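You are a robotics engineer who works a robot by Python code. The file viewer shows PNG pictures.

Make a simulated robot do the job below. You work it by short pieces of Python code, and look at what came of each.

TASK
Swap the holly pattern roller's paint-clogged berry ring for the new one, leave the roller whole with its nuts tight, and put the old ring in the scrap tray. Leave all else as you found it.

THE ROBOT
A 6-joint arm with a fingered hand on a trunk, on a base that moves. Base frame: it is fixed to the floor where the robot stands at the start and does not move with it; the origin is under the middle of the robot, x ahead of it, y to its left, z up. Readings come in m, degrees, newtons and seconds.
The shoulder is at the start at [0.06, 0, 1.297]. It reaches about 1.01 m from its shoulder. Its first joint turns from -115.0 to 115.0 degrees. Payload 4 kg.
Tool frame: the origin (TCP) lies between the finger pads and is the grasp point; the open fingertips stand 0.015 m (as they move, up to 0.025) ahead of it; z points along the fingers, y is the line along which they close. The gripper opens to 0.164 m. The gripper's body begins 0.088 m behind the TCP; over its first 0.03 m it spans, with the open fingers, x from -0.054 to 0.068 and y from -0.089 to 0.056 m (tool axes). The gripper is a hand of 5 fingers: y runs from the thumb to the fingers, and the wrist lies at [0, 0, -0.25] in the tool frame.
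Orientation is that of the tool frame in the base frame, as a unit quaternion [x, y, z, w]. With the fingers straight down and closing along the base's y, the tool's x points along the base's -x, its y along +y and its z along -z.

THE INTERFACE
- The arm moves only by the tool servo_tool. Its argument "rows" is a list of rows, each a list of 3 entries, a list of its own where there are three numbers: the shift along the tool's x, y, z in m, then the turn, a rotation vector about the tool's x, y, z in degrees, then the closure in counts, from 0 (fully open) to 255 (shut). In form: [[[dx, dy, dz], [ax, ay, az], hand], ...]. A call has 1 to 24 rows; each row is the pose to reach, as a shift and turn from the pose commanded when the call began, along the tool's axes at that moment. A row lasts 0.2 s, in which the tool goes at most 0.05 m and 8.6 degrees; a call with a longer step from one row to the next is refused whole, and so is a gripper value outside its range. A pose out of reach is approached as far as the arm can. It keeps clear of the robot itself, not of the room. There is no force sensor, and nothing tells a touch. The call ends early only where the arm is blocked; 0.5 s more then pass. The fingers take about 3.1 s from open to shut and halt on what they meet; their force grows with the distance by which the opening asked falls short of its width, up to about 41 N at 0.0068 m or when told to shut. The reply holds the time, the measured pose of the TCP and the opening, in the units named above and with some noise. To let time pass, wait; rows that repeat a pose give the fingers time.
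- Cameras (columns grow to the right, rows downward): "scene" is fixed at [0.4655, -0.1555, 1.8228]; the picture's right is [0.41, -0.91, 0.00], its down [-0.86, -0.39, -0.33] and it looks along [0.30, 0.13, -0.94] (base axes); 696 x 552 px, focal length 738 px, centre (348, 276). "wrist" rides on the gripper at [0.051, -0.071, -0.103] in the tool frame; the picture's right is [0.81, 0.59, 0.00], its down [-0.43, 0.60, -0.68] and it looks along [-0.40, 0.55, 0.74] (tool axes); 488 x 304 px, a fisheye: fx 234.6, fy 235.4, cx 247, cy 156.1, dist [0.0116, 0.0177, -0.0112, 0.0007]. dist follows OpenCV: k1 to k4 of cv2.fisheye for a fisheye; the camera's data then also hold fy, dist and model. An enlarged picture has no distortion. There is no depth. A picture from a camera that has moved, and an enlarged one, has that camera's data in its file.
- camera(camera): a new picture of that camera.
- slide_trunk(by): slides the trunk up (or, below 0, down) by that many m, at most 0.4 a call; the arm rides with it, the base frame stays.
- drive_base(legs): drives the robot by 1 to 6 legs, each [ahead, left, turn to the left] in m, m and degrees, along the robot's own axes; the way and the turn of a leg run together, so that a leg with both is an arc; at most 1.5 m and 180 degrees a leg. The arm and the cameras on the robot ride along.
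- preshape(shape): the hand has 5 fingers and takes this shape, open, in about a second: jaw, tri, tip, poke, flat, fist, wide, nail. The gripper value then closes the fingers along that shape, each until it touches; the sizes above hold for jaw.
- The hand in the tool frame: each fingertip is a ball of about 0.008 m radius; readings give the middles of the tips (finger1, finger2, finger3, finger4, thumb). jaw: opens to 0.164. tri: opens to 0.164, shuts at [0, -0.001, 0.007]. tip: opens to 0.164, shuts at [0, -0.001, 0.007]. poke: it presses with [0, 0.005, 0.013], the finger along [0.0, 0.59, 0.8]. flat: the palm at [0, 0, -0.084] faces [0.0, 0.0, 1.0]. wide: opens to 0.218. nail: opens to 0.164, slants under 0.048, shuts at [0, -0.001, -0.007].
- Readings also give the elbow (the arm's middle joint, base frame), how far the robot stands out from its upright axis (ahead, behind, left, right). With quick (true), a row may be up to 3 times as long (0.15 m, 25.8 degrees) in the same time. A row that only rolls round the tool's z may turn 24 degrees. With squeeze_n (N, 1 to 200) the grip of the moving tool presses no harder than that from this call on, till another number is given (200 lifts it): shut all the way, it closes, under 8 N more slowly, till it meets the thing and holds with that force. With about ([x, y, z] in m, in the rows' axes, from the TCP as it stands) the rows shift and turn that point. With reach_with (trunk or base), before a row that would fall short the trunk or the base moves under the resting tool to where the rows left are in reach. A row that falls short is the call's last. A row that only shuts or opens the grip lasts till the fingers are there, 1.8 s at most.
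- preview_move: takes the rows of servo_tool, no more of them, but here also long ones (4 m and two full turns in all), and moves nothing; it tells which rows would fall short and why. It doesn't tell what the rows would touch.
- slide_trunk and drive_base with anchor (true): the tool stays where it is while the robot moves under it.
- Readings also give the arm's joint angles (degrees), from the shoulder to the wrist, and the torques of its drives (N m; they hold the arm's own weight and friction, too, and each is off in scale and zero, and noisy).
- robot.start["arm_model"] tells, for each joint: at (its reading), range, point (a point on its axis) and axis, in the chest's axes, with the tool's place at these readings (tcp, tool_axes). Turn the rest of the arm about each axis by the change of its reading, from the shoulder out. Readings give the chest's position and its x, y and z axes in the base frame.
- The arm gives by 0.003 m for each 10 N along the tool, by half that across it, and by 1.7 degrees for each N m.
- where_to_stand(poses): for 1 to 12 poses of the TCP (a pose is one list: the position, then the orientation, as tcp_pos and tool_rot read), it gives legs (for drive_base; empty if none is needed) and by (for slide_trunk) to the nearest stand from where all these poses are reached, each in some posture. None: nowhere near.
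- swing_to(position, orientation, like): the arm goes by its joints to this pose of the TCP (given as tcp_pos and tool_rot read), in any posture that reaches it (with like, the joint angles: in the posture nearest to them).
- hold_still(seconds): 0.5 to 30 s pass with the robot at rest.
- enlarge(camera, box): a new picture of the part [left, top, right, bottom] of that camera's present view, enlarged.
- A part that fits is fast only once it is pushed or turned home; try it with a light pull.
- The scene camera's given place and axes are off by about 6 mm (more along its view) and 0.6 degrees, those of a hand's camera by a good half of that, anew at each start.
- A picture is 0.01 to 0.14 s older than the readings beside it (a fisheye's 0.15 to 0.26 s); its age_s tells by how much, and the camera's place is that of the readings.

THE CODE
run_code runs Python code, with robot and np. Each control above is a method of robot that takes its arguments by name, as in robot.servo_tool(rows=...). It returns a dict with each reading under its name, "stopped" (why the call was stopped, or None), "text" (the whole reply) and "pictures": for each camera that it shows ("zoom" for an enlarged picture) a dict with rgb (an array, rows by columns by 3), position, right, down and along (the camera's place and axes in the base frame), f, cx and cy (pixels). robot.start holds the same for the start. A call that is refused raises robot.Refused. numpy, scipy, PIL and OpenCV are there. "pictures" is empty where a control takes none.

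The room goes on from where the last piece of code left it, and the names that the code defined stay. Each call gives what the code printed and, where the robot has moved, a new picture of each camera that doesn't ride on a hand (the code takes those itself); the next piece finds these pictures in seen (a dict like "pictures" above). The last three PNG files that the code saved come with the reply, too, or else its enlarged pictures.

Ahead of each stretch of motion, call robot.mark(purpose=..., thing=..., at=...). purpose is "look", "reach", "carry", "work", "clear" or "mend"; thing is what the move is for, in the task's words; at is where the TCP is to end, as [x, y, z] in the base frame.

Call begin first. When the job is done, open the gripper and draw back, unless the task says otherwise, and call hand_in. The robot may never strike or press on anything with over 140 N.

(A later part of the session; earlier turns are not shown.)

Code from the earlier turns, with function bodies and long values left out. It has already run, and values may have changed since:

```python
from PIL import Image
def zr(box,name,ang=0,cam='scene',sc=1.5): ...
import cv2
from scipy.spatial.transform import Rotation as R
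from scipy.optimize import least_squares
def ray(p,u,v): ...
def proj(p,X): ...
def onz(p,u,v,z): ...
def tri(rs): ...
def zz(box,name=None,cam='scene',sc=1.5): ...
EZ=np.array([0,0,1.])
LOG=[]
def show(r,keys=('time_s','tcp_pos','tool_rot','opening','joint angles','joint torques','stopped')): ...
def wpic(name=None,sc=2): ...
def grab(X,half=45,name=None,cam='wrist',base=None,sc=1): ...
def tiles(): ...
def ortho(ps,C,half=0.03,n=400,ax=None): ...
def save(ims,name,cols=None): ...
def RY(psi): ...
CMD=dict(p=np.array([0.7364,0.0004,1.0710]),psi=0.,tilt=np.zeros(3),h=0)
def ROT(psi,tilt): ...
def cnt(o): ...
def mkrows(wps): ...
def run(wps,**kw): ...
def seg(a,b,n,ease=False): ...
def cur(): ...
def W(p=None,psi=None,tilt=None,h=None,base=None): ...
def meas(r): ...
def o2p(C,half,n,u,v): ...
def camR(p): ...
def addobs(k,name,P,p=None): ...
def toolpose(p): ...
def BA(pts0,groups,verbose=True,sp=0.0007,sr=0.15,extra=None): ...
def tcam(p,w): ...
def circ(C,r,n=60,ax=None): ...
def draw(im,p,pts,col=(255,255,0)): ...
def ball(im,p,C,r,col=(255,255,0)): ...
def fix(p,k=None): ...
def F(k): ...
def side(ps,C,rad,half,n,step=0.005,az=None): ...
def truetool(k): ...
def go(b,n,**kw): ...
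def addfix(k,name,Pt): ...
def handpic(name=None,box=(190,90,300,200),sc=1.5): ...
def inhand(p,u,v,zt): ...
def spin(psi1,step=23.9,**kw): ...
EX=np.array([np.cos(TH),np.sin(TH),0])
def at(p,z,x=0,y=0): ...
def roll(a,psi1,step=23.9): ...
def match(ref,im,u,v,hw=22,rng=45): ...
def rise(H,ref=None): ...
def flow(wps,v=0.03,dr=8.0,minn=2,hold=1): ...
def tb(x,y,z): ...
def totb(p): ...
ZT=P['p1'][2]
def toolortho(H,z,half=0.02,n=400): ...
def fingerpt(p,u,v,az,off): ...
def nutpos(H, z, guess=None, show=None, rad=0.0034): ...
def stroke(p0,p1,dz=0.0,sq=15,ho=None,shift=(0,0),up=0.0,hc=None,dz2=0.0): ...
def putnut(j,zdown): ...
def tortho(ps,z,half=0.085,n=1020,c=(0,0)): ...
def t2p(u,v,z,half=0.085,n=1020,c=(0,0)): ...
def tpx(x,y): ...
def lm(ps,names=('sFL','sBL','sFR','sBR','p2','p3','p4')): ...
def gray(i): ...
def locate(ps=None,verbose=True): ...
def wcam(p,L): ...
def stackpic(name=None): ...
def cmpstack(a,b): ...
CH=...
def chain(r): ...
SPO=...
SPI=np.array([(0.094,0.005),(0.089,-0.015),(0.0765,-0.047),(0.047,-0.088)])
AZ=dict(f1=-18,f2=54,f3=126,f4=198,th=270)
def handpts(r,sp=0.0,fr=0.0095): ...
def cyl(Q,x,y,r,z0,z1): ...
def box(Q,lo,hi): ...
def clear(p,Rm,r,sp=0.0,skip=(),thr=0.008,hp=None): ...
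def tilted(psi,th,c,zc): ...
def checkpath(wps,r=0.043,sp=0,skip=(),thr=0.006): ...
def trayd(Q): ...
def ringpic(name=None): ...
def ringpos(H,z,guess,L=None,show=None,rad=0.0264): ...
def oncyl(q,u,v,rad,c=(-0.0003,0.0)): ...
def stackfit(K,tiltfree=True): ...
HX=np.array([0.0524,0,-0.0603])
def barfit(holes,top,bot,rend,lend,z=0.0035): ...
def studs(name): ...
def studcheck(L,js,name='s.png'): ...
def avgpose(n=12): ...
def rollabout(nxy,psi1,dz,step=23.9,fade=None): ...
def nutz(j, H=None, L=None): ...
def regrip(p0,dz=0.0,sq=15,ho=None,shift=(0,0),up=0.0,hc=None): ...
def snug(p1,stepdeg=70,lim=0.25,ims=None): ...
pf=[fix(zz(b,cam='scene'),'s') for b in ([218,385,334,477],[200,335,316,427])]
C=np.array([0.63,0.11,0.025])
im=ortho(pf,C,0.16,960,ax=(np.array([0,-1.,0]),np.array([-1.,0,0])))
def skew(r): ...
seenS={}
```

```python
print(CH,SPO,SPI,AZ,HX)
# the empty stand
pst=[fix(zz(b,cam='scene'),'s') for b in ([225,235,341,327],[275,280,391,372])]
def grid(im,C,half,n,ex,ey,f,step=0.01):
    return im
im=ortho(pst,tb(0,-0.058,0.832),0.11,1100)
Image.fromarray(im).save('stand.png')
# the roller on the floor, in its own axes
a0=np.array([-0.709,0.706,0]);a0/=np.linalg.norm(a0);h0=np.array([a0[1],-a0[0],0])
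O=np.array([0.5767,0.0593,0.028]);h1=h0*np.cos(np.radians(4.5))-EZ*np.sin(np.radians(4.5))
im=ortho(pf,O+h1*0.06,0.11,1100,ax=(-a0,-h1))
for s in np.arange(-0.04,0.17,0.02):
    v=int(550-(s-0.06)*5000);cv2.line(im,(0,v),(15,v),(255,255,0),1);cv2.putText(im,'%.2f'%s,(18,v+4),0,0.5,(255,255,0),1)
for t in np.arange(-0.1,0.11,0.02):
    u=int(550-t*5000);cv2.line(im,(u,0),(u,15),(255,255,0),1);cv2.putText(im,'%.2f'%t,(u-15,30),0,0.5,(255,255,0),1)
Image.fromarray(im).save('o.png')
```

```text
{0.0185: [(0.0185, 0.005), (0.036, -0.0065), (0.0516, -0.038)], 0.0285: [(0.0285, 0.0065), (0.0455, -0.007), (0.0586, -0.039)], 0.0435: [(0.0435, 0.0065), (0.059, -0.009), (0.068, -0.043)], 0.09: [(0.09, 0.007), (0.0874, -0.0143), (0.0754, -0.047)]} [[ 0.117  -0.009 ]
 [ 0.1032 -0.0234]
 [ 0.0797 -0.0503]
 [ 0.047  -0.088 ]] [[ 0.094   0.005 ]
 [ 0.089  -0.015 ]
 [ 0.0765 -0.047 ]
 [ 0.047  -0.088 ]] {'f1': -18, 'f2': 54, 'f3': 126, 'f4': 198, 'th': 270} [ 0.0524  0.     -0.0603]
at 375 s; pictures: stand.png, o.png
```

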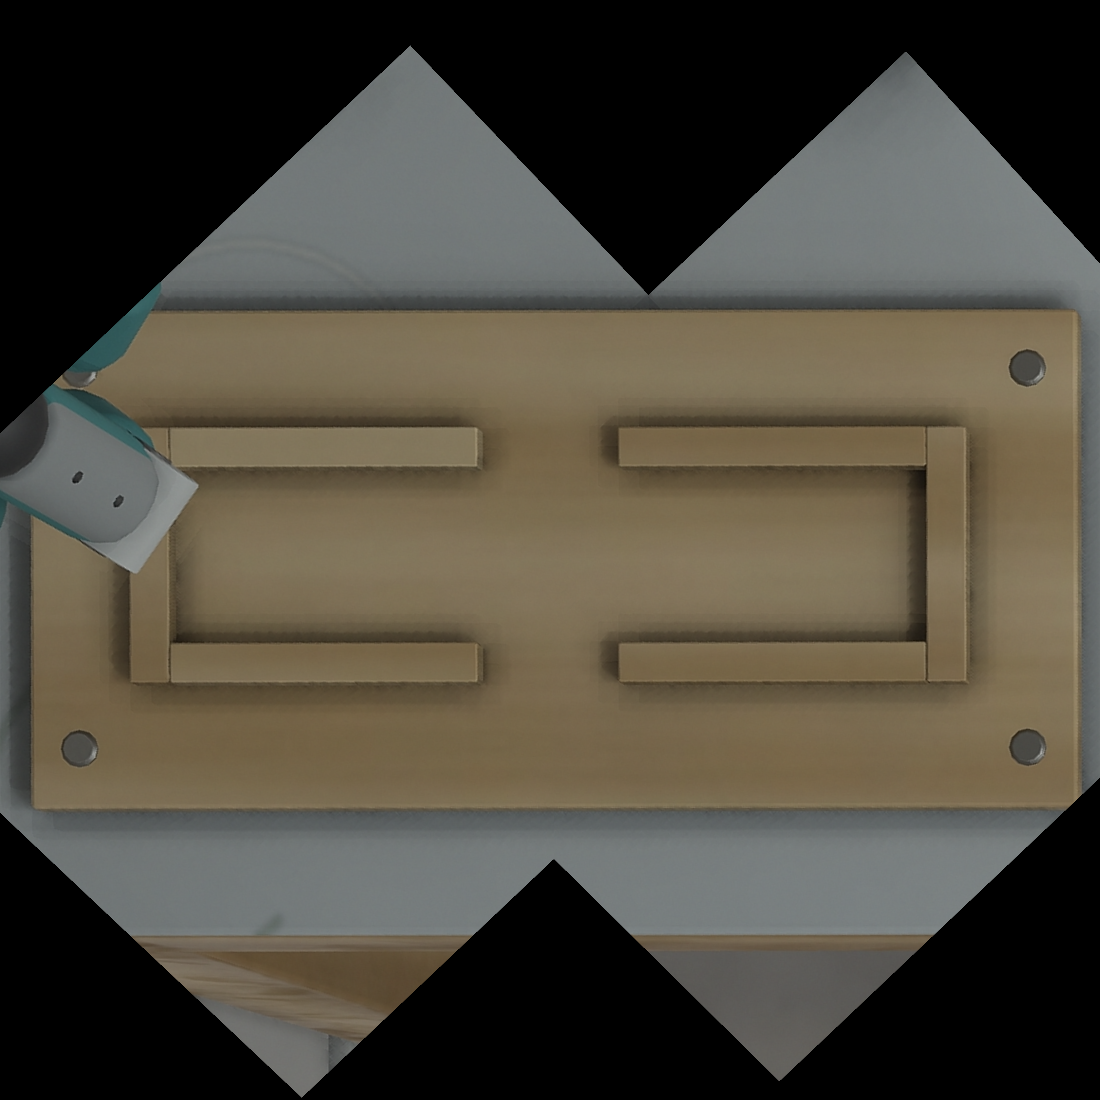

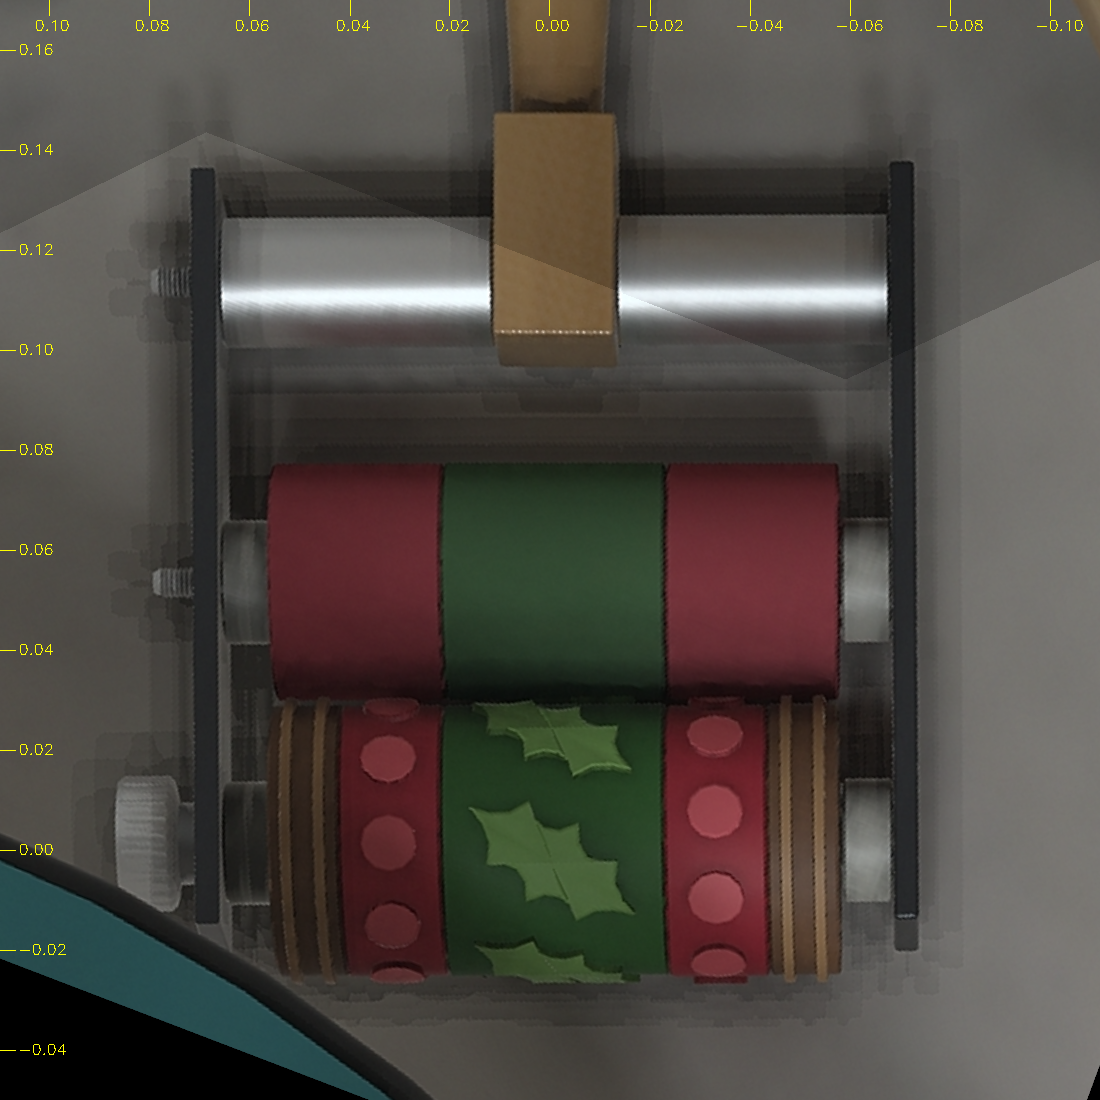

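```python
pw=fix(wpic())
ps=[pw]+[fix(zz(b,cam='wrist',sc=1)) for b in ([170,150,330,304],[0,100,200,304],[200,180,400,304])]
C=np.array([-0.3,0,0.0]);im=ortho(pw,C,1.5,900,ax=(np.array([0,-1.,0]),np.array([-1.,0,0])))
for cx in (0.217,-0.083): cv2.circle(im,(450,int(450-(cx+0.3)*300)),int(0.335*300),(255,255,0),1)
Image.fromarray(im).save('floor.png')
Image.fromarray(cv2.resize(ps[1]['rgb'],None,fx=2,fy=2)).save('z.png')
sc=fix(dict(robot.camera(camera='scene')['pictures']['scene']),'s')
im=ortho(sc,tb(0.05,-0.2,ZT),0.35,1050)
for Y in np.arange(-0.5,0.11,0.1):
    u=int(525-(Y+0.2)*1500);cv2.line(im,(u,0),(u,1050),(255,255,0),1);cv2.putText(im,'%.1f'%Y,(u+3,20),0,0.5,(255,255,0),1)
for X in np.arange(-0.2,0.31,0.1):
    v=int(525-(X-0.05)*1500);cv2.line(im,(0,v),(1050,v),(255,255,0),1);cv2.putText(im,'%.1f'%X,(3,v-3),0,0.5,(255,255,0),1)
Image.fromarray(im).save('o.png')
```

```text
at 375 s; pictures: floor.png, z.png, o.png
```

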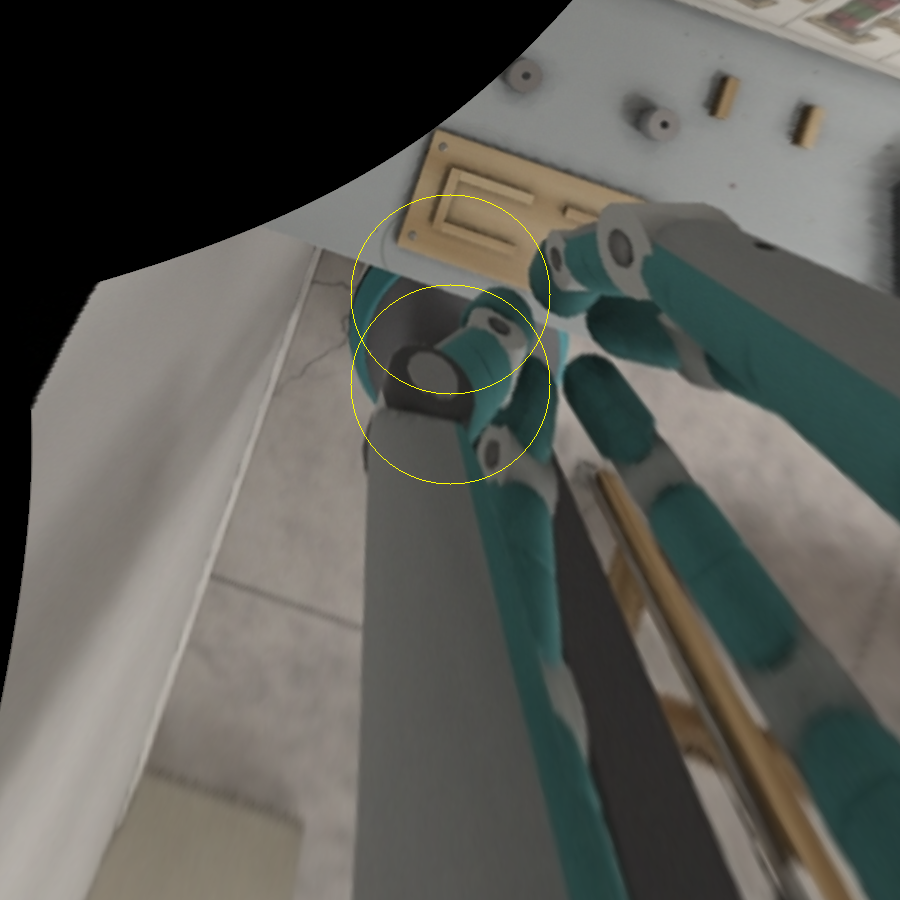

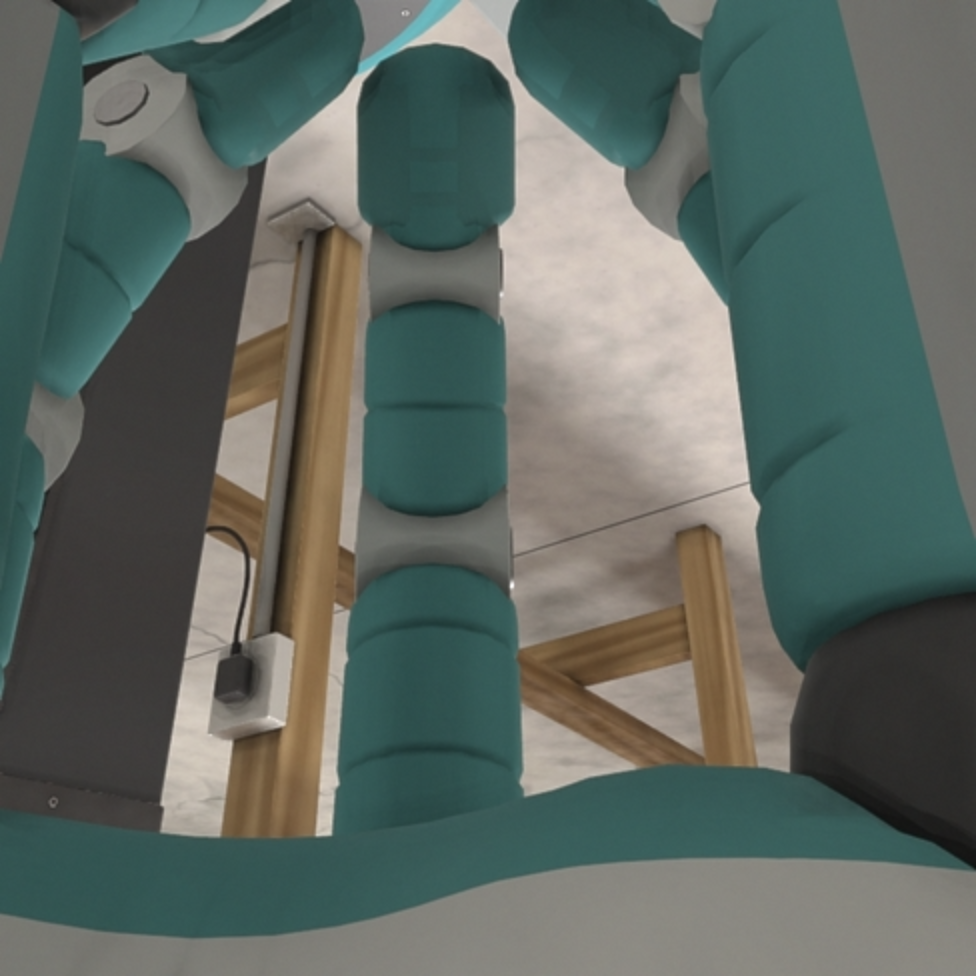

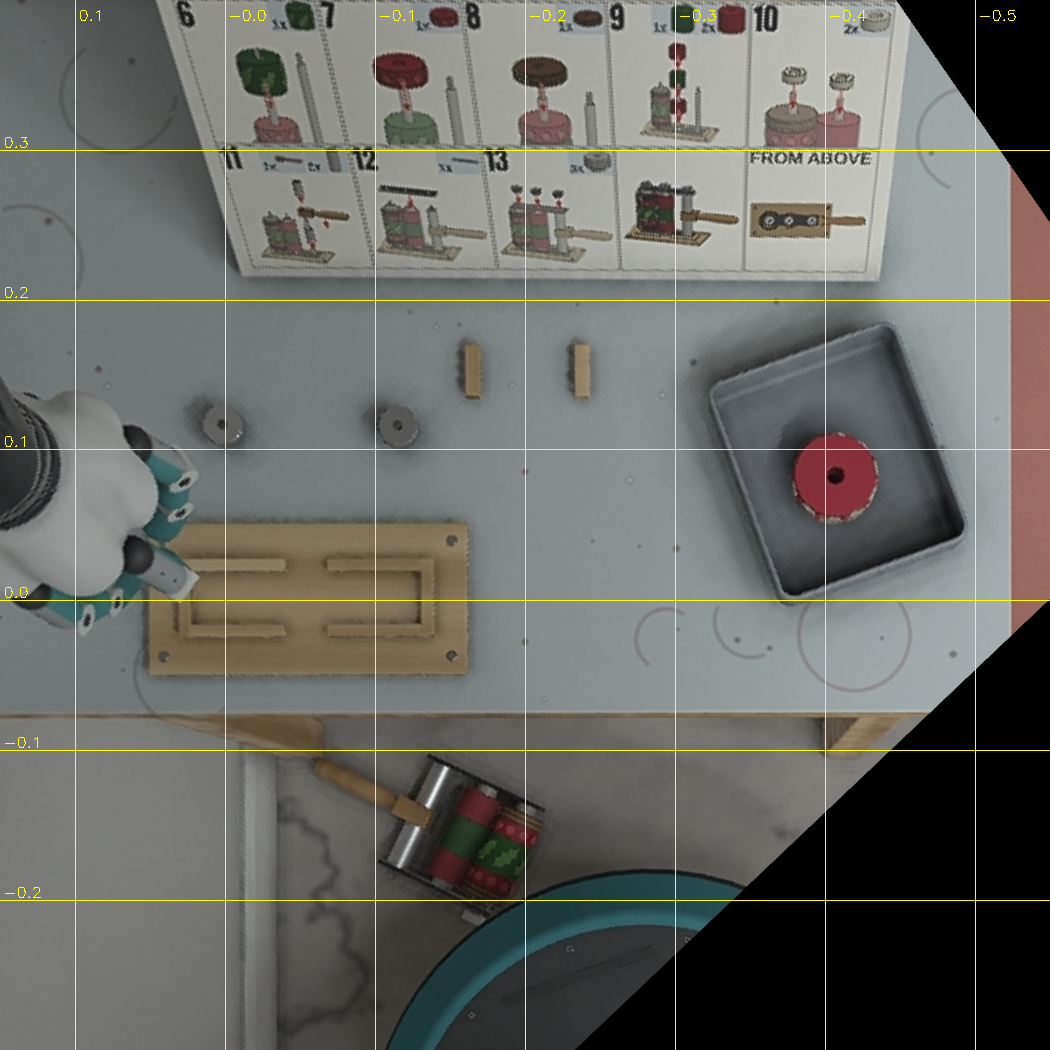

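```python
AM=robot.start['arm_model'];JI=[0,1,3,4,5,6]
def FK(q,chest,pts=False):
    Rm=R.identity();t=np.zeros(3);out=[]
    for i in range(7):
        if i==2: continue
        ax=np.array(AM['axis'][i]);ax/=np.linalg.norm(ax);p=np.array(AM['point'][i])
        out.append(Rm.apply(p)+t+chest)
        Ri=R.from_rotvec(ax*np.radians(q[i]-AM['at'][i]));t=t+Rm.apply(p-Ri.apply(p));Rm=Rm*Ri
    T=Rm.apply(AM['tcp'])+t+chest;Rt=Rm*R.from_matrix(np.array(AM['tool_axes']).T)
    return (T,Rt,out) if pts else (T,Rt)
def IK(p,Rm,chest,q0):
    def res(x):
        q=np.zeros(7);q[JI]=x;T,Rt=FK(q,chest);return np.r_[(T-p)*1000,np.degrees((Rm.inv()*Rt).as_rotvec())*3]
    so=least_squares(res,np.array(q0,float)[JI]);q=np.zeros(7);q[JI]=so.x;return q.round(1),round(so.cost,2)
r=LOG[-1];T,Rt=FK(r['joint angles'],np.array(r['chest position']));print(T-r['tcp_pos'],np.degrees((Rt.inv()*R.from_quat(r['tool_rot'])).as_rotvec()))
def Rxyz(y,z):
    y=np.array(y,float);z=np.array(z,float);return R.from_matrix(np.c_[np.cross(y,z),y,z])
for bx in (-0.083,-0.05):
  print('base',bx)
  for cz in (0.5,0.58):
    ch=np.array([bx+0.002,0.002,cz])
    for p in ([0.456,0.083,cz-0.31],[0.614,0.086,0.12],[0.614,0.086,0.022],[0.48,0.0,0.25]):
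        print(cz,p,IK(np.array(p),RY(139),ch,[0,40,0,100,0,40,50]))
  for cz in (0.9,1.0,1.1,1.2):
    ch=np.array([bx+0.002,0.002,cz])
    print(cz,'lay',IK(tb(-0.035,-0.25,0.842),RY(113),ch,[0,40,0,100,0,40,20]),IK(tb(-0.035,-0.25,0.92),RY(113),ch,[0,40,0,100,0,40,20]))
    for X in (-0.15,-0.085):
        print(cz,'side',X,IK(tb(X,-0.268,0.845),Rxyz(EZ,EX),ch,[0,20,0,130,0,-50,0]))
```

```text
[-0.0005  0.0013  0.0014] [-0.055  -0.1917  0.1453]
base -0.083
0.5 [0.456, 0.083, 0.19] (array([ -9.7,  36.1,   0. , 112.1,  -0.1,  31.9,  58.8]), np.float64(0.0))
0.5 [0.614, 0.086, 0.12] (array([-7.6, 62.4,  0. , 73. , -0. , 44.7, 56.6]), np.float64(0.0))
0.5 [0.614, 0.086, 0.022] (array([-7.6, 75. ,  0. , 64.7, -0.1, 40.4, 56.6]), np.float64(0.0))
0.5 [0.48, 0.0, 0.25] (array([  0.1,  30.6,   0. , 109.4,  -0.1,  40. ,  48.9]), np.float64(0.0))
0.58 [0.456, 0.083, 0.26999999999999996] (array([ -9.7,  36.1,   0. , 112.1,  -0.1,  31.9,  58.8]), np.float64(0.0))
0.58 [0.614, 0.086, 0.12] (array([-7.6, 72.5,  0. , 66.6, -0.1, 40.9, 56.6]), np.float64(0.0))
0.58 [0.614, 0.086, 0.022] (array([-7.6, 87.4,  0. , 53. , -0.1, 39.7, 56.6]), np.float64(0.0))
0.58 [0.48, 0.0, 0.25] (array([  0.1,  40.4,   0. , 108.1,  -0.1,  31.5,  49. ]), np.float64(0.0))
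0.9 lay (array([12.3, 43.9,  0. , 56.7, -0.1, 79.5, 10.7]), np.float64(0.0)) (array([12.3, 44.1,  0. , 45.3, -0.1, 90.6, 10.7]), np.float64(0.0))
0.9 side -0.15 (array([  7.6,  19.8,   0. , 142.9,  12. , -73. ,  -3.6]), np.float64(0.0))
0.9 side -0.085 (array([  9.6,  25.3,   0. , 132.1,  10.3, -67.7,  -4. ]), np.float64(0.0))
1.0 lay (array([12.3, 48. ,  0. , 64.2, -0.1, 67.9, 10.7]), np.float64(0.0)) (array([12.3, 44.5,  0. , 58.9, -0.1, 76.7, 10.7]), np.float64(0.0))
1.0 side -0.15 (array([  7.6,  39.8,   0. , 137.5,  11.5, -87.3,  -0.6]), np.float64(0.0))
1.0 side -0.085 (array([  9.6,  42.3,   0. , 127.3,   9.7, -79.7,  -1.8]), np.float64(0.0))
1.1 lay (array([12.3, 55.3,  0. , 66.2, -0.1, 58.5, 10.7]), np.float64(0.0)) (array([12.3, 49.3,  0. , 65.1, -0.1, 65.7, 10.7]), np.float64(0.0))
1.1 side -0.15 (array([  7.7,  58.7,   0. , 128. ,  11.6, -96.5,   1.3]), np.float64(0.0))
1.1 side -0.085 (array([  9.6,  59.3,   0. , 118.6,   9.5, -87.8,  -0.4]), np.float64(0.0))
1.2 lay (array([12.3, 65.2,  0. , 63.3, -0.1, 51.5, 10.7]), np.float64(0.0)) (array([12.3, 57.2,  0. , 66. , -0.1, 56.8, 10.7]), np.float64(0.0))
1.2 side -0.15 (array([   7.7,   75.9,    0. ,  115.1,   11.7, -100.7,    2.1]), np.float64(0.0))
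1.2 side -0.085 (array([  9.6,  75.7,   0. , 106.2,   9.5, -91.8,   0.2]), np.float64(0.0))
base -0.05
0.5 [0.456, 0.083, 0.19] (array([-10.4,  33. ,   0. , 118.3,  -0.1,  28.8,  59.5]), np.float64(0.0))
0.5 [0.614, 0.086, 0.12] (array([-8. , 58.1,  0. , 82. , -0.1, 40. , 57.1]), np.float64(0.0))
0.5 [0.614, 0.086, 0.022] (array([-8. , 70.7,  0. , 74.3, -0.1, 35. , 57.1]), np.float64(0.0))
0.5 [0.48, 0.0, 0.25] (array([  0.1,  26.8,   0. , 115.9,  -0.1,  37.3,  48.9]), np.float64(0.0))
0.58 [0.456, 0.083, 0.26999999999999996] (array([-10.4,  33. ,   0. , 118.3,  -0.1,  28.8,  59.5]), np.float64(0.0))
0.58 [0.614, 0.086, 0.12] (array([-8. , 68.3,  0. , 76.1, -0.1, 35.7, 57.1]), np.float64(0.0))
0.58 [0.614, 0.086, 0.022] (array([-8. , 82.5,  0. , 64.2, -0.1, 33.4, 57.1]), np.float64(0.0))
0.58 [0.48, 0.0, 0.25] (array([  0.1,  37.3,   0. , 114.6,  -0.1,  28.2,  49. ]), np.float64(0.0))
0.9 lay (array([12.9, 37.2,  0. , 67.7, -0.1, 75.1, 10.1]), np.float64(0.0)) (array([12.9, 36.1,  0. , 58.5, -0.1, 85.5, 10.1]), np.float64(0.0))
0.9 side -0.15 (array([  8.5,  17.2,   0. , 148.2,  11. , -75.6,  -2.8]), np.float64(0.0))
0.9 side -0.085 (array([ 10.5,  22.5,   0. , 137.6,   9.2, -70.3,  -3.2]), np.float64(0.0))
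1.0 lay (array([12.9, 42.1,  0. , 74.2, -0.1, 63.7, 10.1]), np.float64(0.0)) (array([12.9, 38. ,  0. , 69.6, -0.1, 72.5, 10.1]), np.float64(0.0))
1.0 side -0.15 (array([  8.5,  39.1,   0. , 142.5,  10.6, -91.5,   0.2]), np.float64(0.0))
1.0 side -0.085 (array([ 10.5,  40.9,   0. , 132.6,   8.7, -83.5,  -1.1]), np.float64(0.0))
1.1 lay (array([12.9, 49.9,  0. , 76.1, -0.1, 54. , 10.1]), np.float64(0.0)) (array([12.9, 43.6,  0. , 75. , -0.1, 61.4, 10.1]), np.float64(0.0))
1.1 side -0.15 (array([   8.6,   59. ,    0. ,  132.4,   10.8, -101.2,    2. ]), np.float64(0.0))
1.1 side -0.085 (array([ 10.5,  58.8,   0. , 123.5,   8.6, -92.2,   0.3]), np.float64(0.0))
1.2 lay (array([12.9, 60.2,  0. , 73.5, -0.1, 46.4, 10.1]), np.float64(0.0)) (array([12.9, 52. ,  0. , 75.9, -0.1, 52.2, 10.1]), np.float64(0.0))
1.2 side -0.15 (array([   8.6,   76.6,    0. ,  119.1,   11. , -105.4,    2.9]), np.float64(0.0))
1.2 side -0.085 (array([ 10.6,  75.6,   0. , 110.9,   8.6, -96.3,   0.9]), np.float64(0.0))
at 375 s; pictures: none, as the robot has not moved
```

```python
def sync(r,quiet=False):
    # after a move of the base or trunk: take the commanded pose from the readings
    Rm=R.from_quat(r['tool_rot']);e=np.degrees((ROT(CMD['psi'],CMD['tilt']).inv()*Rm).as_rotvec())
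    if not quiet: print(r['stopped'],'t',r['time_s'],'tcp',r['tcp_pos'],'drot',e.round(2),'base',r['robot x, y, heading'],'chest',r['chest position'],r['joint angles'])
    r['cmd']={k:np.copy(v) for k,v in CMD.items()};LOG.append(r)
robot.mark(purpose='mend',thing='fallen roller',at=[0.614,0.086,0.022])
r=robot.drive_base(legs=[[-0.30,0,0]]);sync(r);r1=r
```

```text
None t 377.5 tcp [0.4596, 0.0816, 0.986] drot [-0.15 -0.21 -0.08] base [-0.0832, -0.0012, -0.3] chest [-0.0773, 0.0026, 1.2963] [-9.8, 35.7, 0.0, 112.3, -0.1, 32.1, 118.0]
at 378 s; pictures: scene
```

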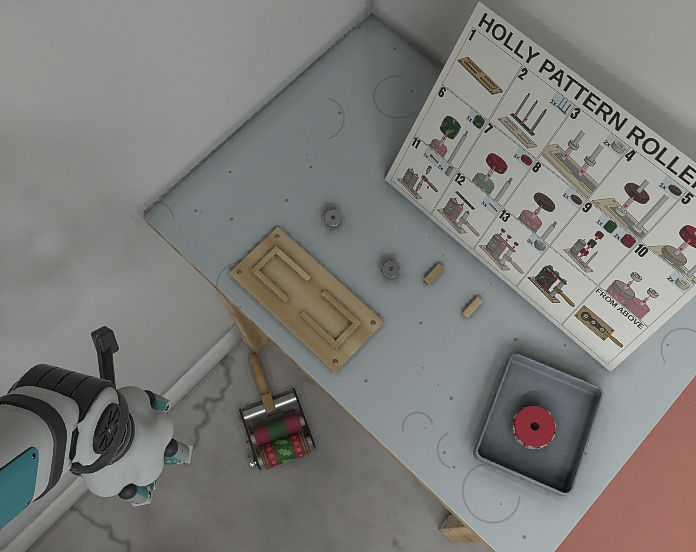

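```python
CMD['p']=np.array([0.4598,0.0830,0.9859])
pf=[fix(zz(b,cam='scene'),'s') for b in ([218,385,334,477],[200,335,316,427])]
r=robot.preshape(shape='wide');CMD['h']=0;sync(r);print(r['fingertips'],r['opening'])
r=robot.slide_trunk(by=-0.38);sync(r)
r=robot.slide_trunk(by=-0.38);sync(r);print(r['trunk travel left (down, up)'])
CMD['p'][2]-=0.76
wpic('w.png')
```

```text
None t 378.4 tcp [0.4569, 0.0824, 0.9874] drot [-0.13 -0.09 -0.08] base [-0.0836, -0.0013, -0.3] chest [-0.0785, 0.0019, 1.2961] [-9.7, 35.5, 0.0, 112.5, 0.0, 32.0, 118.0]
[[0.1096, -0.0351, -0.0087], [0.0682, 0.0941, -0.0106], [-0.0677, 0.0945, -0.0103], [-0.1099, -0.0359, -0.0094], [0.0, -0.1119, -0.0061]] 0.1859
None t 383.6 tcp [0.4583, 0.0816, 0.6088] drot [-0.13 -0.09 -0.08] base [-0.0835, -0.0013, -0.3] chest [-0.0797, 0.0022, 0.9172] [-9.8, 35.5, 0.0, 112.5, 0.0, 32.1, 118.1]
None t 388.7 tcp [0.4576, 0.0819, 0.2277] drot [-0.13 -0.09 -0.08] base [-0.0835, -0.0013, -0.3] chest [-0.0803, 0.0015, 0.5392] [-9.8, 35.9, 0.0, 112.3, 0.0, 31.9, 118.1]
[-0.065, 0.925]
at 389 s; pictures: scene, w.png
```

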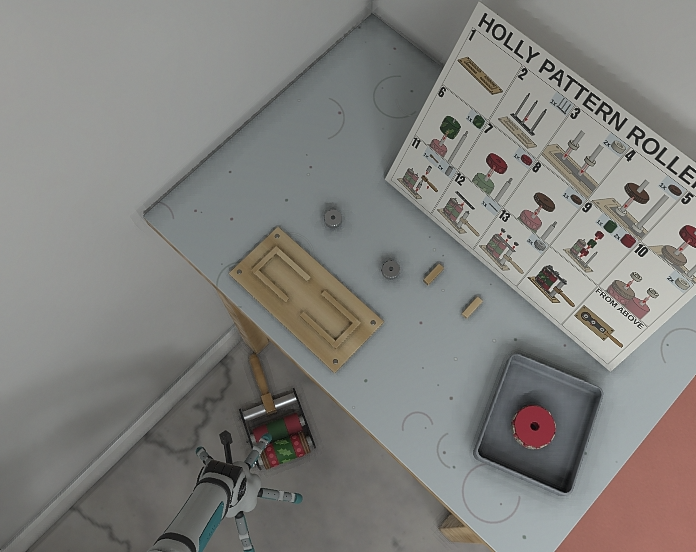

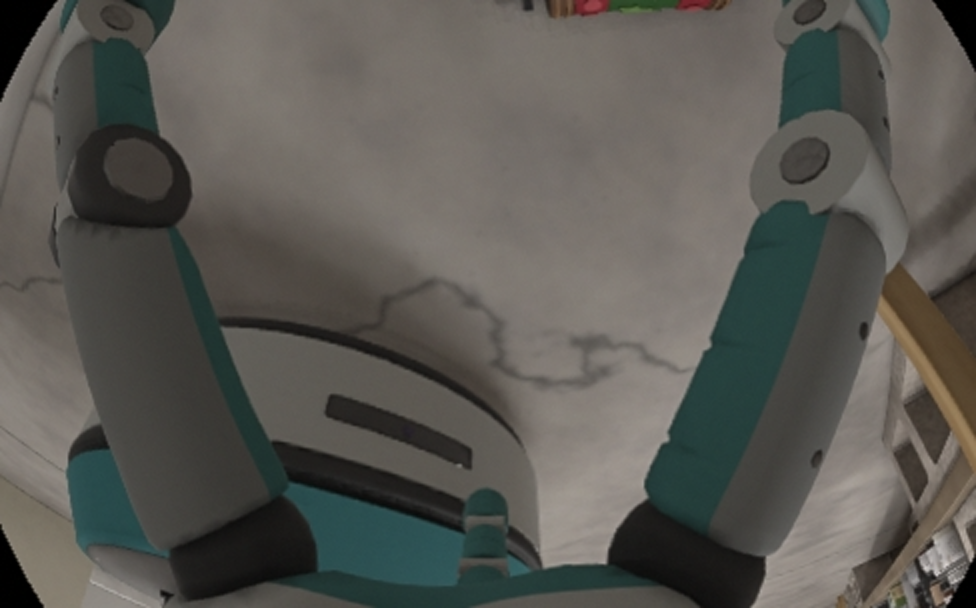

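```python
print(LOG[-1]['fingertips'],LOG[-1]['opening'])
O0=O+0.0015*h0-0.0012*a0
G=O0+0.045*h0-0.008*a0;G[2]=0.0215;print(G)
wp=flow([W(at(G,0.17,-0.04,-0.013),psi=145),W(at(G,0.095),psi=130.9)],v=0.03)
r=run(wp);meas(r);print(r['joint angles'],r['chest position'])
pw=wpic('w.png')
```

```text
[[0.1122, -0.0363, -0.0109], [0.0693, 0.0937, -0.0105], [-0.0677, 0.0945, -0.0103], [-0.1132, -0.0377, -0.0113], [-0.0005, -0.1165, -0.0119]] 0.2173
[0.616  0.0858 0.0215]
t 392.3 cmd [0.616  0.0858 0.095 ] 130.9 dp mm [-2.2 -1.9  1.1] drot [ 0.04 -0.36 -0.03] open 0.2173 j7 48.7 tq [-0.39, -28.41, -0.22, -6.63, -0.14, -0.09, 0.07]
[-7.7, 69.7, 0.0, 69.0, -0.2, 41.4, 48.7] [-0.0799, 0.0015, 0.5392]
at 392 s; pictures: scene, w.png
```

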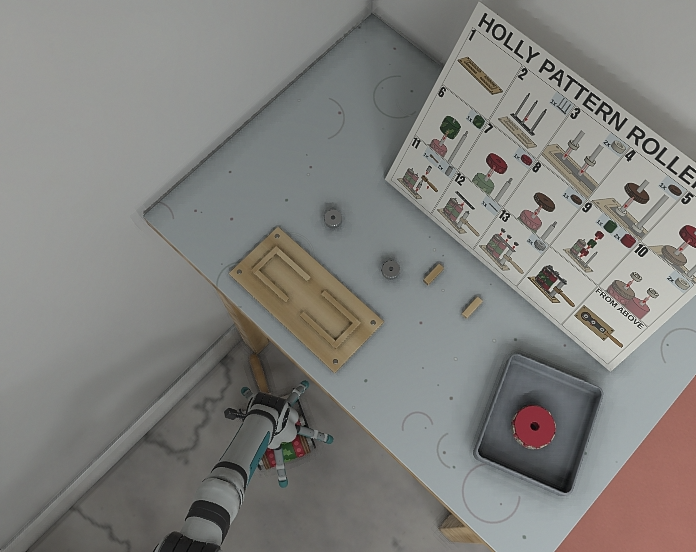

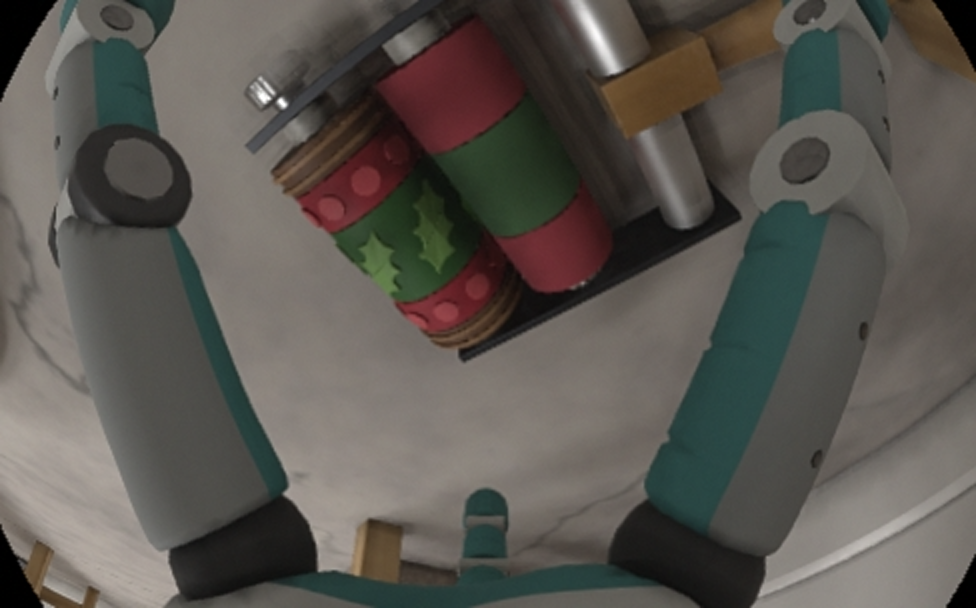

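```python
TB0,TB1=0.0675,0.072;S0_,S1_=-0.019,0.1317;UB=0.01685
def wires():
    Ls=[]
    for t in (TB0,TB1,-TB0,-TB1):
        c=[(S0_,t,UB),(S1_,t,UB),(S1_,t,-UB),(S0_,t,-UB),(S0_,t,UB)]
        Ls.append(np.vstack([np.linspace(c[i],c[i+1],12) for i in range(4)]))
    th=np.linspace(0,2*np.pi,40)
    for s,rad,ts in ((0,0.0275,(-0.0568,0.0568)),(0.0524,0.0238,(-0.0568,-0.0222,0.0222,0.0568)),(0.1127,0.013,(-TB0,TB0)),(0,0.013,(0.0886,))):
        for t in ts: Ls.append(np.c_[s+rad*np.cos(th),t+0*th,rad*np.sin(th)])
    for s in (0.0524,0.1127): Ls.append(np.array([[s,TB1,0],[s,0.0809,0]]))
    Ls.append(np.linspace([0.143,0,0],[0.258,0,0],6))
    return Ls
def rdraw(cam,o,Rr,sc=1,col=(255,255,0),im=None):
    im=cv2.resize(cam['rgb'],None,fx=sc,fy=sc,interpolation=cv2.INTER_CUBIC) if im is None else im
    for l in wires():
        uv=(proj(cam,Rr.apply(l)+o)*sc-0.5)*8
        if np.isfinite(uv).all() and abs(uv).max()<1e6: cv2.polylines(im,[uv.astype(np.int32)],False,col,1,cv2.LINE_AA,3)
    return im
Rfl=R.from_matrix(np.c_[h1,a0,np.cross(h1,a0)])
pz=fix(zz([110,0,390,190],cam='wrist',sc=2))
Image.fromarray(rdraw(pz,O0,Rfl)).save('a.png')
Image.fromarray(rdraw(pf[0],O0,Rfl)).save('b.png')
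```

```text
at 392 s; pictures: a.png, b.png
```

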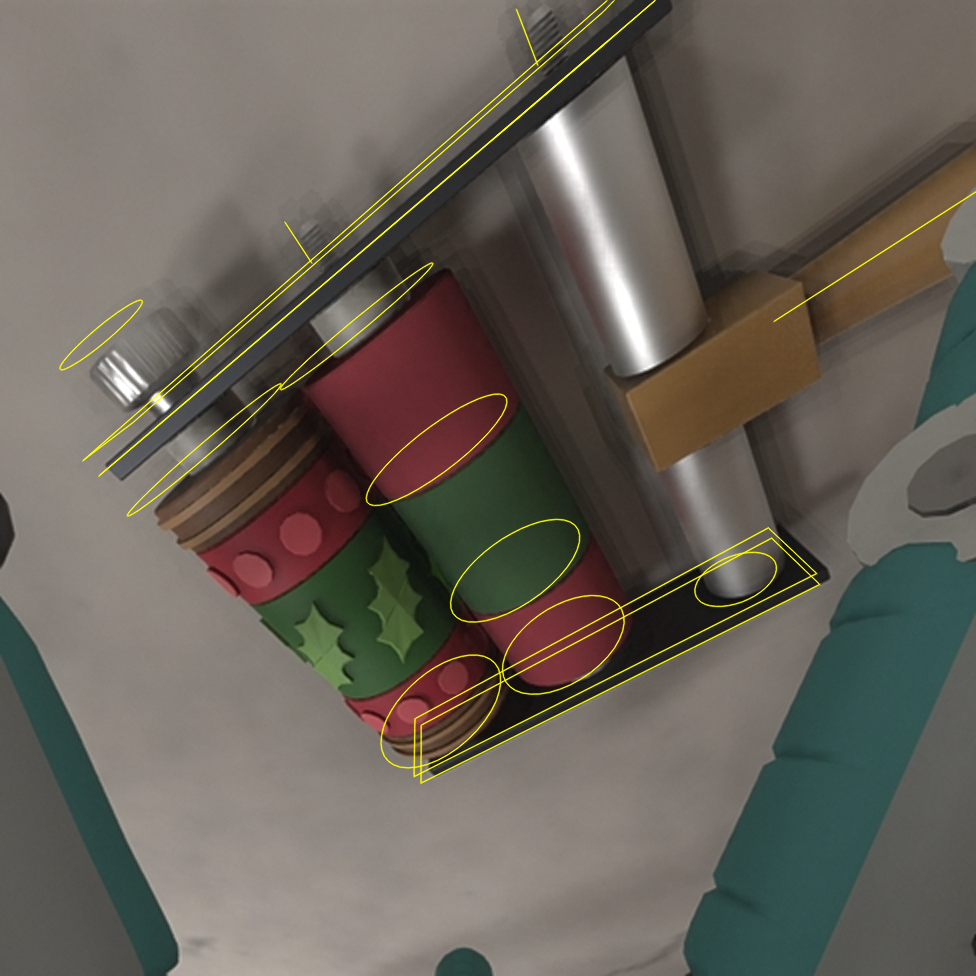

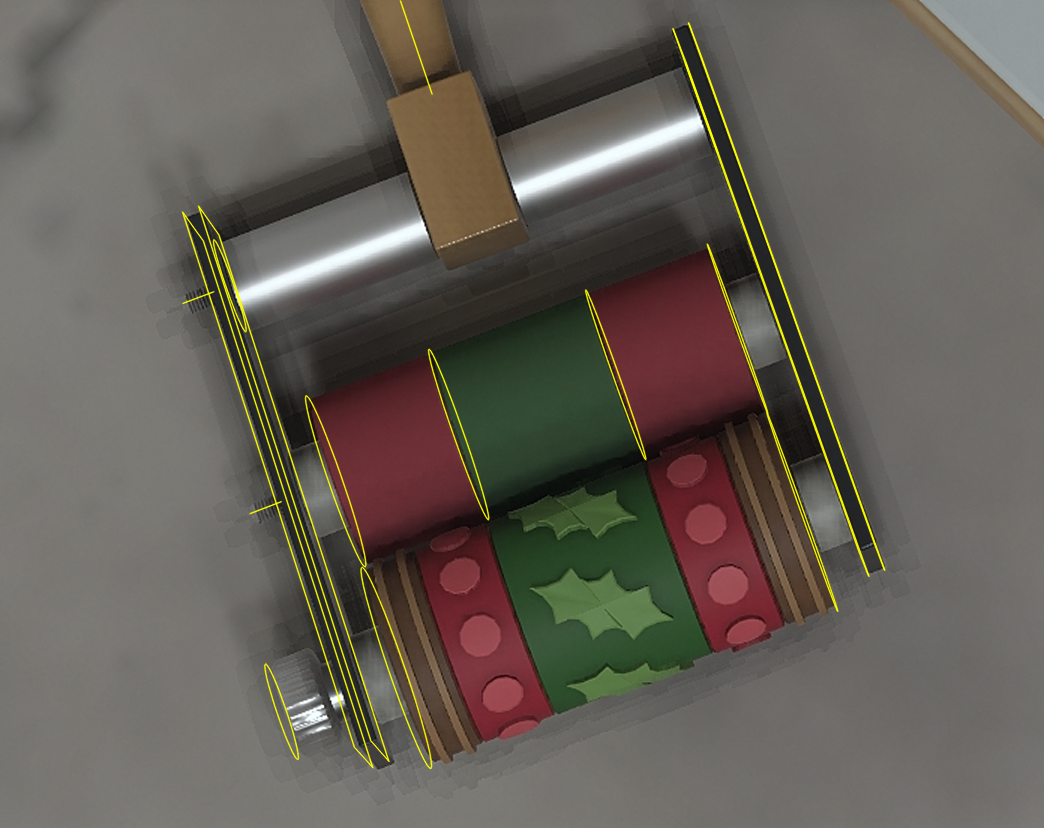

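```python
obs=[((S0_,TB1,UB),(106,465)),((S0_,TB0,UB),(121,480)),((S1_,TB0,UB),(671,7)),((S1_,-TB1,UB),(829,577)),((S0_,-TB1,UB),(433,775)),((0.1127,0.0809,0),(538,12)),((0.0524,0.0809,0),(311,225))]
def rfit(cam,obs,o,Rr,prior=(1,1,1,1,1,1),free_t=False):
    Pm=np.array([a for a,b in obs],float);uv=np.array([b for a,b in obs],float)
    def res(x):
        Q=Pm.copy();Q[:,1]-=np.sign(Q[:,1])*x[6]
        return np.r_[((proj(cam,(Rr*R.from_rotvec(x[3:6])).apply(Q)+o+x[:3])-uv)/1.5).ravel(),x[:6]/np.array(prior),x[6]/(0.002 if free_t else 1e-6)]
    so=least_squares(res,np.zeros(7),x_scale=0.001);x=so.x
    print('shift',x[:3]*1000,'rot',np.degrees(x[3:6]),'dt',x[6]*1000,'cost %.1f'%so.cost,'sd',np.sqrt(np.diag(np.linalg.inv(so.jac.T@so.jac)))[:3]*1000)
    return o+x[:3],Rr*R.from_rotvec(x[3:6])
o1,R1=rfit(pz,obs,O0,Rfl,prior=(1,1,1,0.003,0.02,1),free_t=True)
Image.fromarray(rdraw(pz,o1,R1)).save('a.png')
print(toolpose(pw)[0]-CMD['p'])
# where the fingertips really are, seen by the scene camera
ps2=fix(zz([215,370,350,500],cam='scene'),'s');im=ps2['rgb'].copy()
t,Rt=toolpose(pw)
for f in LOG[-1]['fingertips']:
    u,v=proj(ps2,t+Rt@np.array(f))[0];cv2.circle(im,(int(u),int(v)),22,(255,255,0),1)
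Image.fromarray(im).save('b.png')
```

```text
shift [ 4.2257  0.6496 -2.5705] rot [0.1575 0.0683 0.3817] dt 0.7784362225555459 cost 23.2 sd [0.2611 0.2187 0.4746]
[-0.002  -0.0035  0.0005]
at 392 s; pictures: a.png, b.png
```

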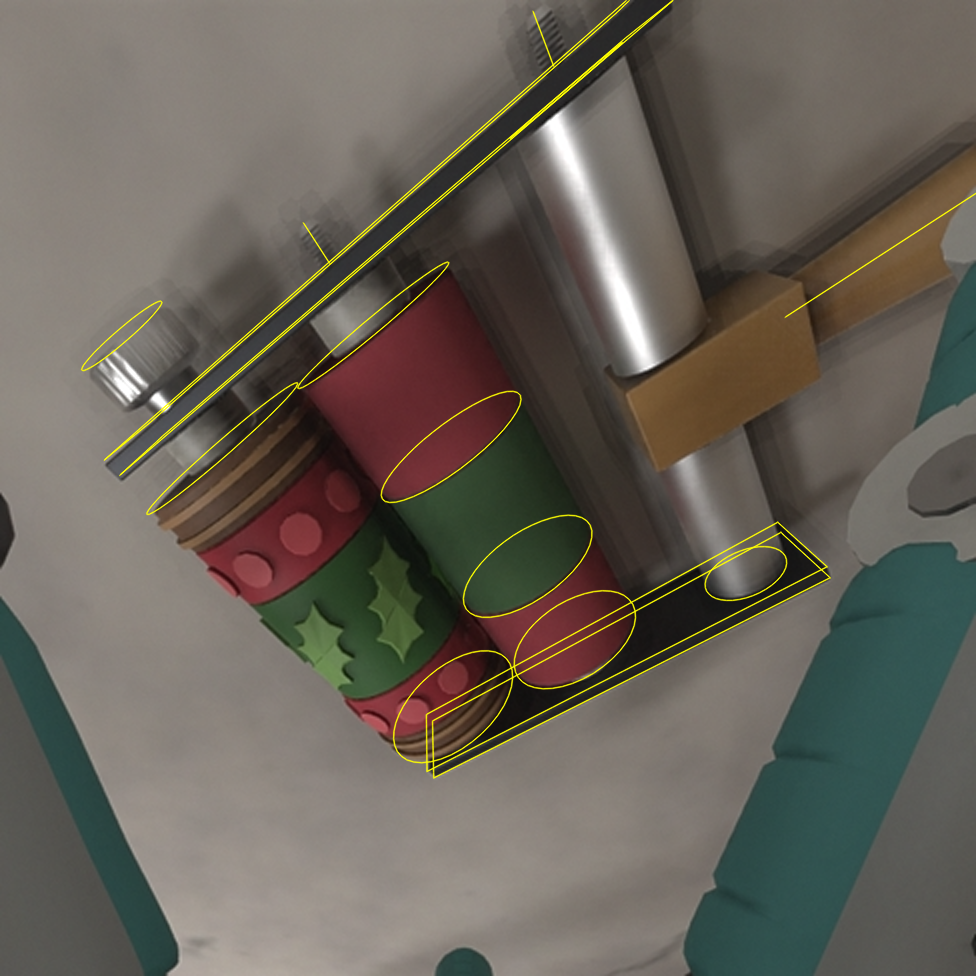

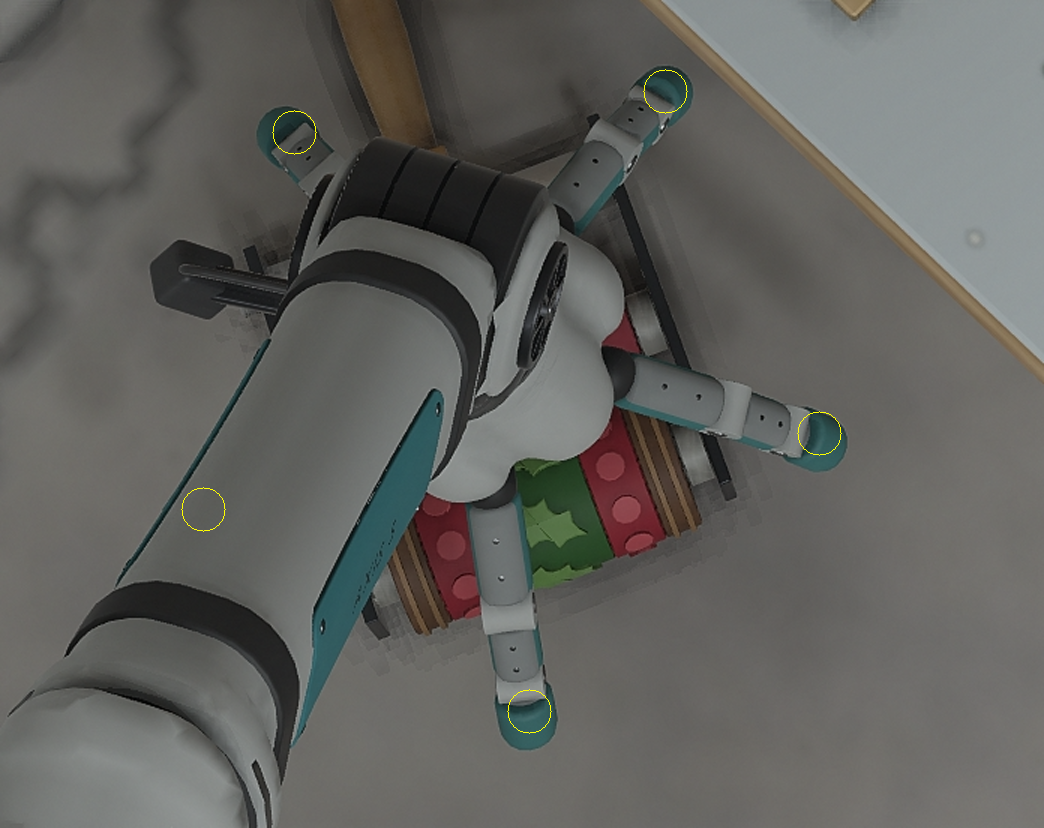

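```python
Gc=np.array([0.6213,0.0890,0.0205])
robot.mark(purpose='mend',thing='fallen roller',at=[float(x) for x in Gc])
wp=flow([W(at(Gc,0.06)),W(Gc)],v=0.016)
r=run(wp);meas(r)
pw=wpic('w.png')
pz=fix(zz([110,0,390,190],cam='wrist',sc=2))
Image.fromarray(rdraw(pz,o1,R1)).save('a.png')
zz([215,370,350,500],'b.png',cam='scene')
```

```text
t 393.7 cmd [0.6213 0.089  0.0205] 130.9 dp mm [-2.1  0.1  0. ] drot [ 0.04 -0.36 -0.03] open 0.2173 j7 49.0 tq [-0.5, -29.1, -0.23, -6.51, -0.16, -0.07, 0.12]
at 394 s; pictures: scene, w.png, a.png, b.png
```

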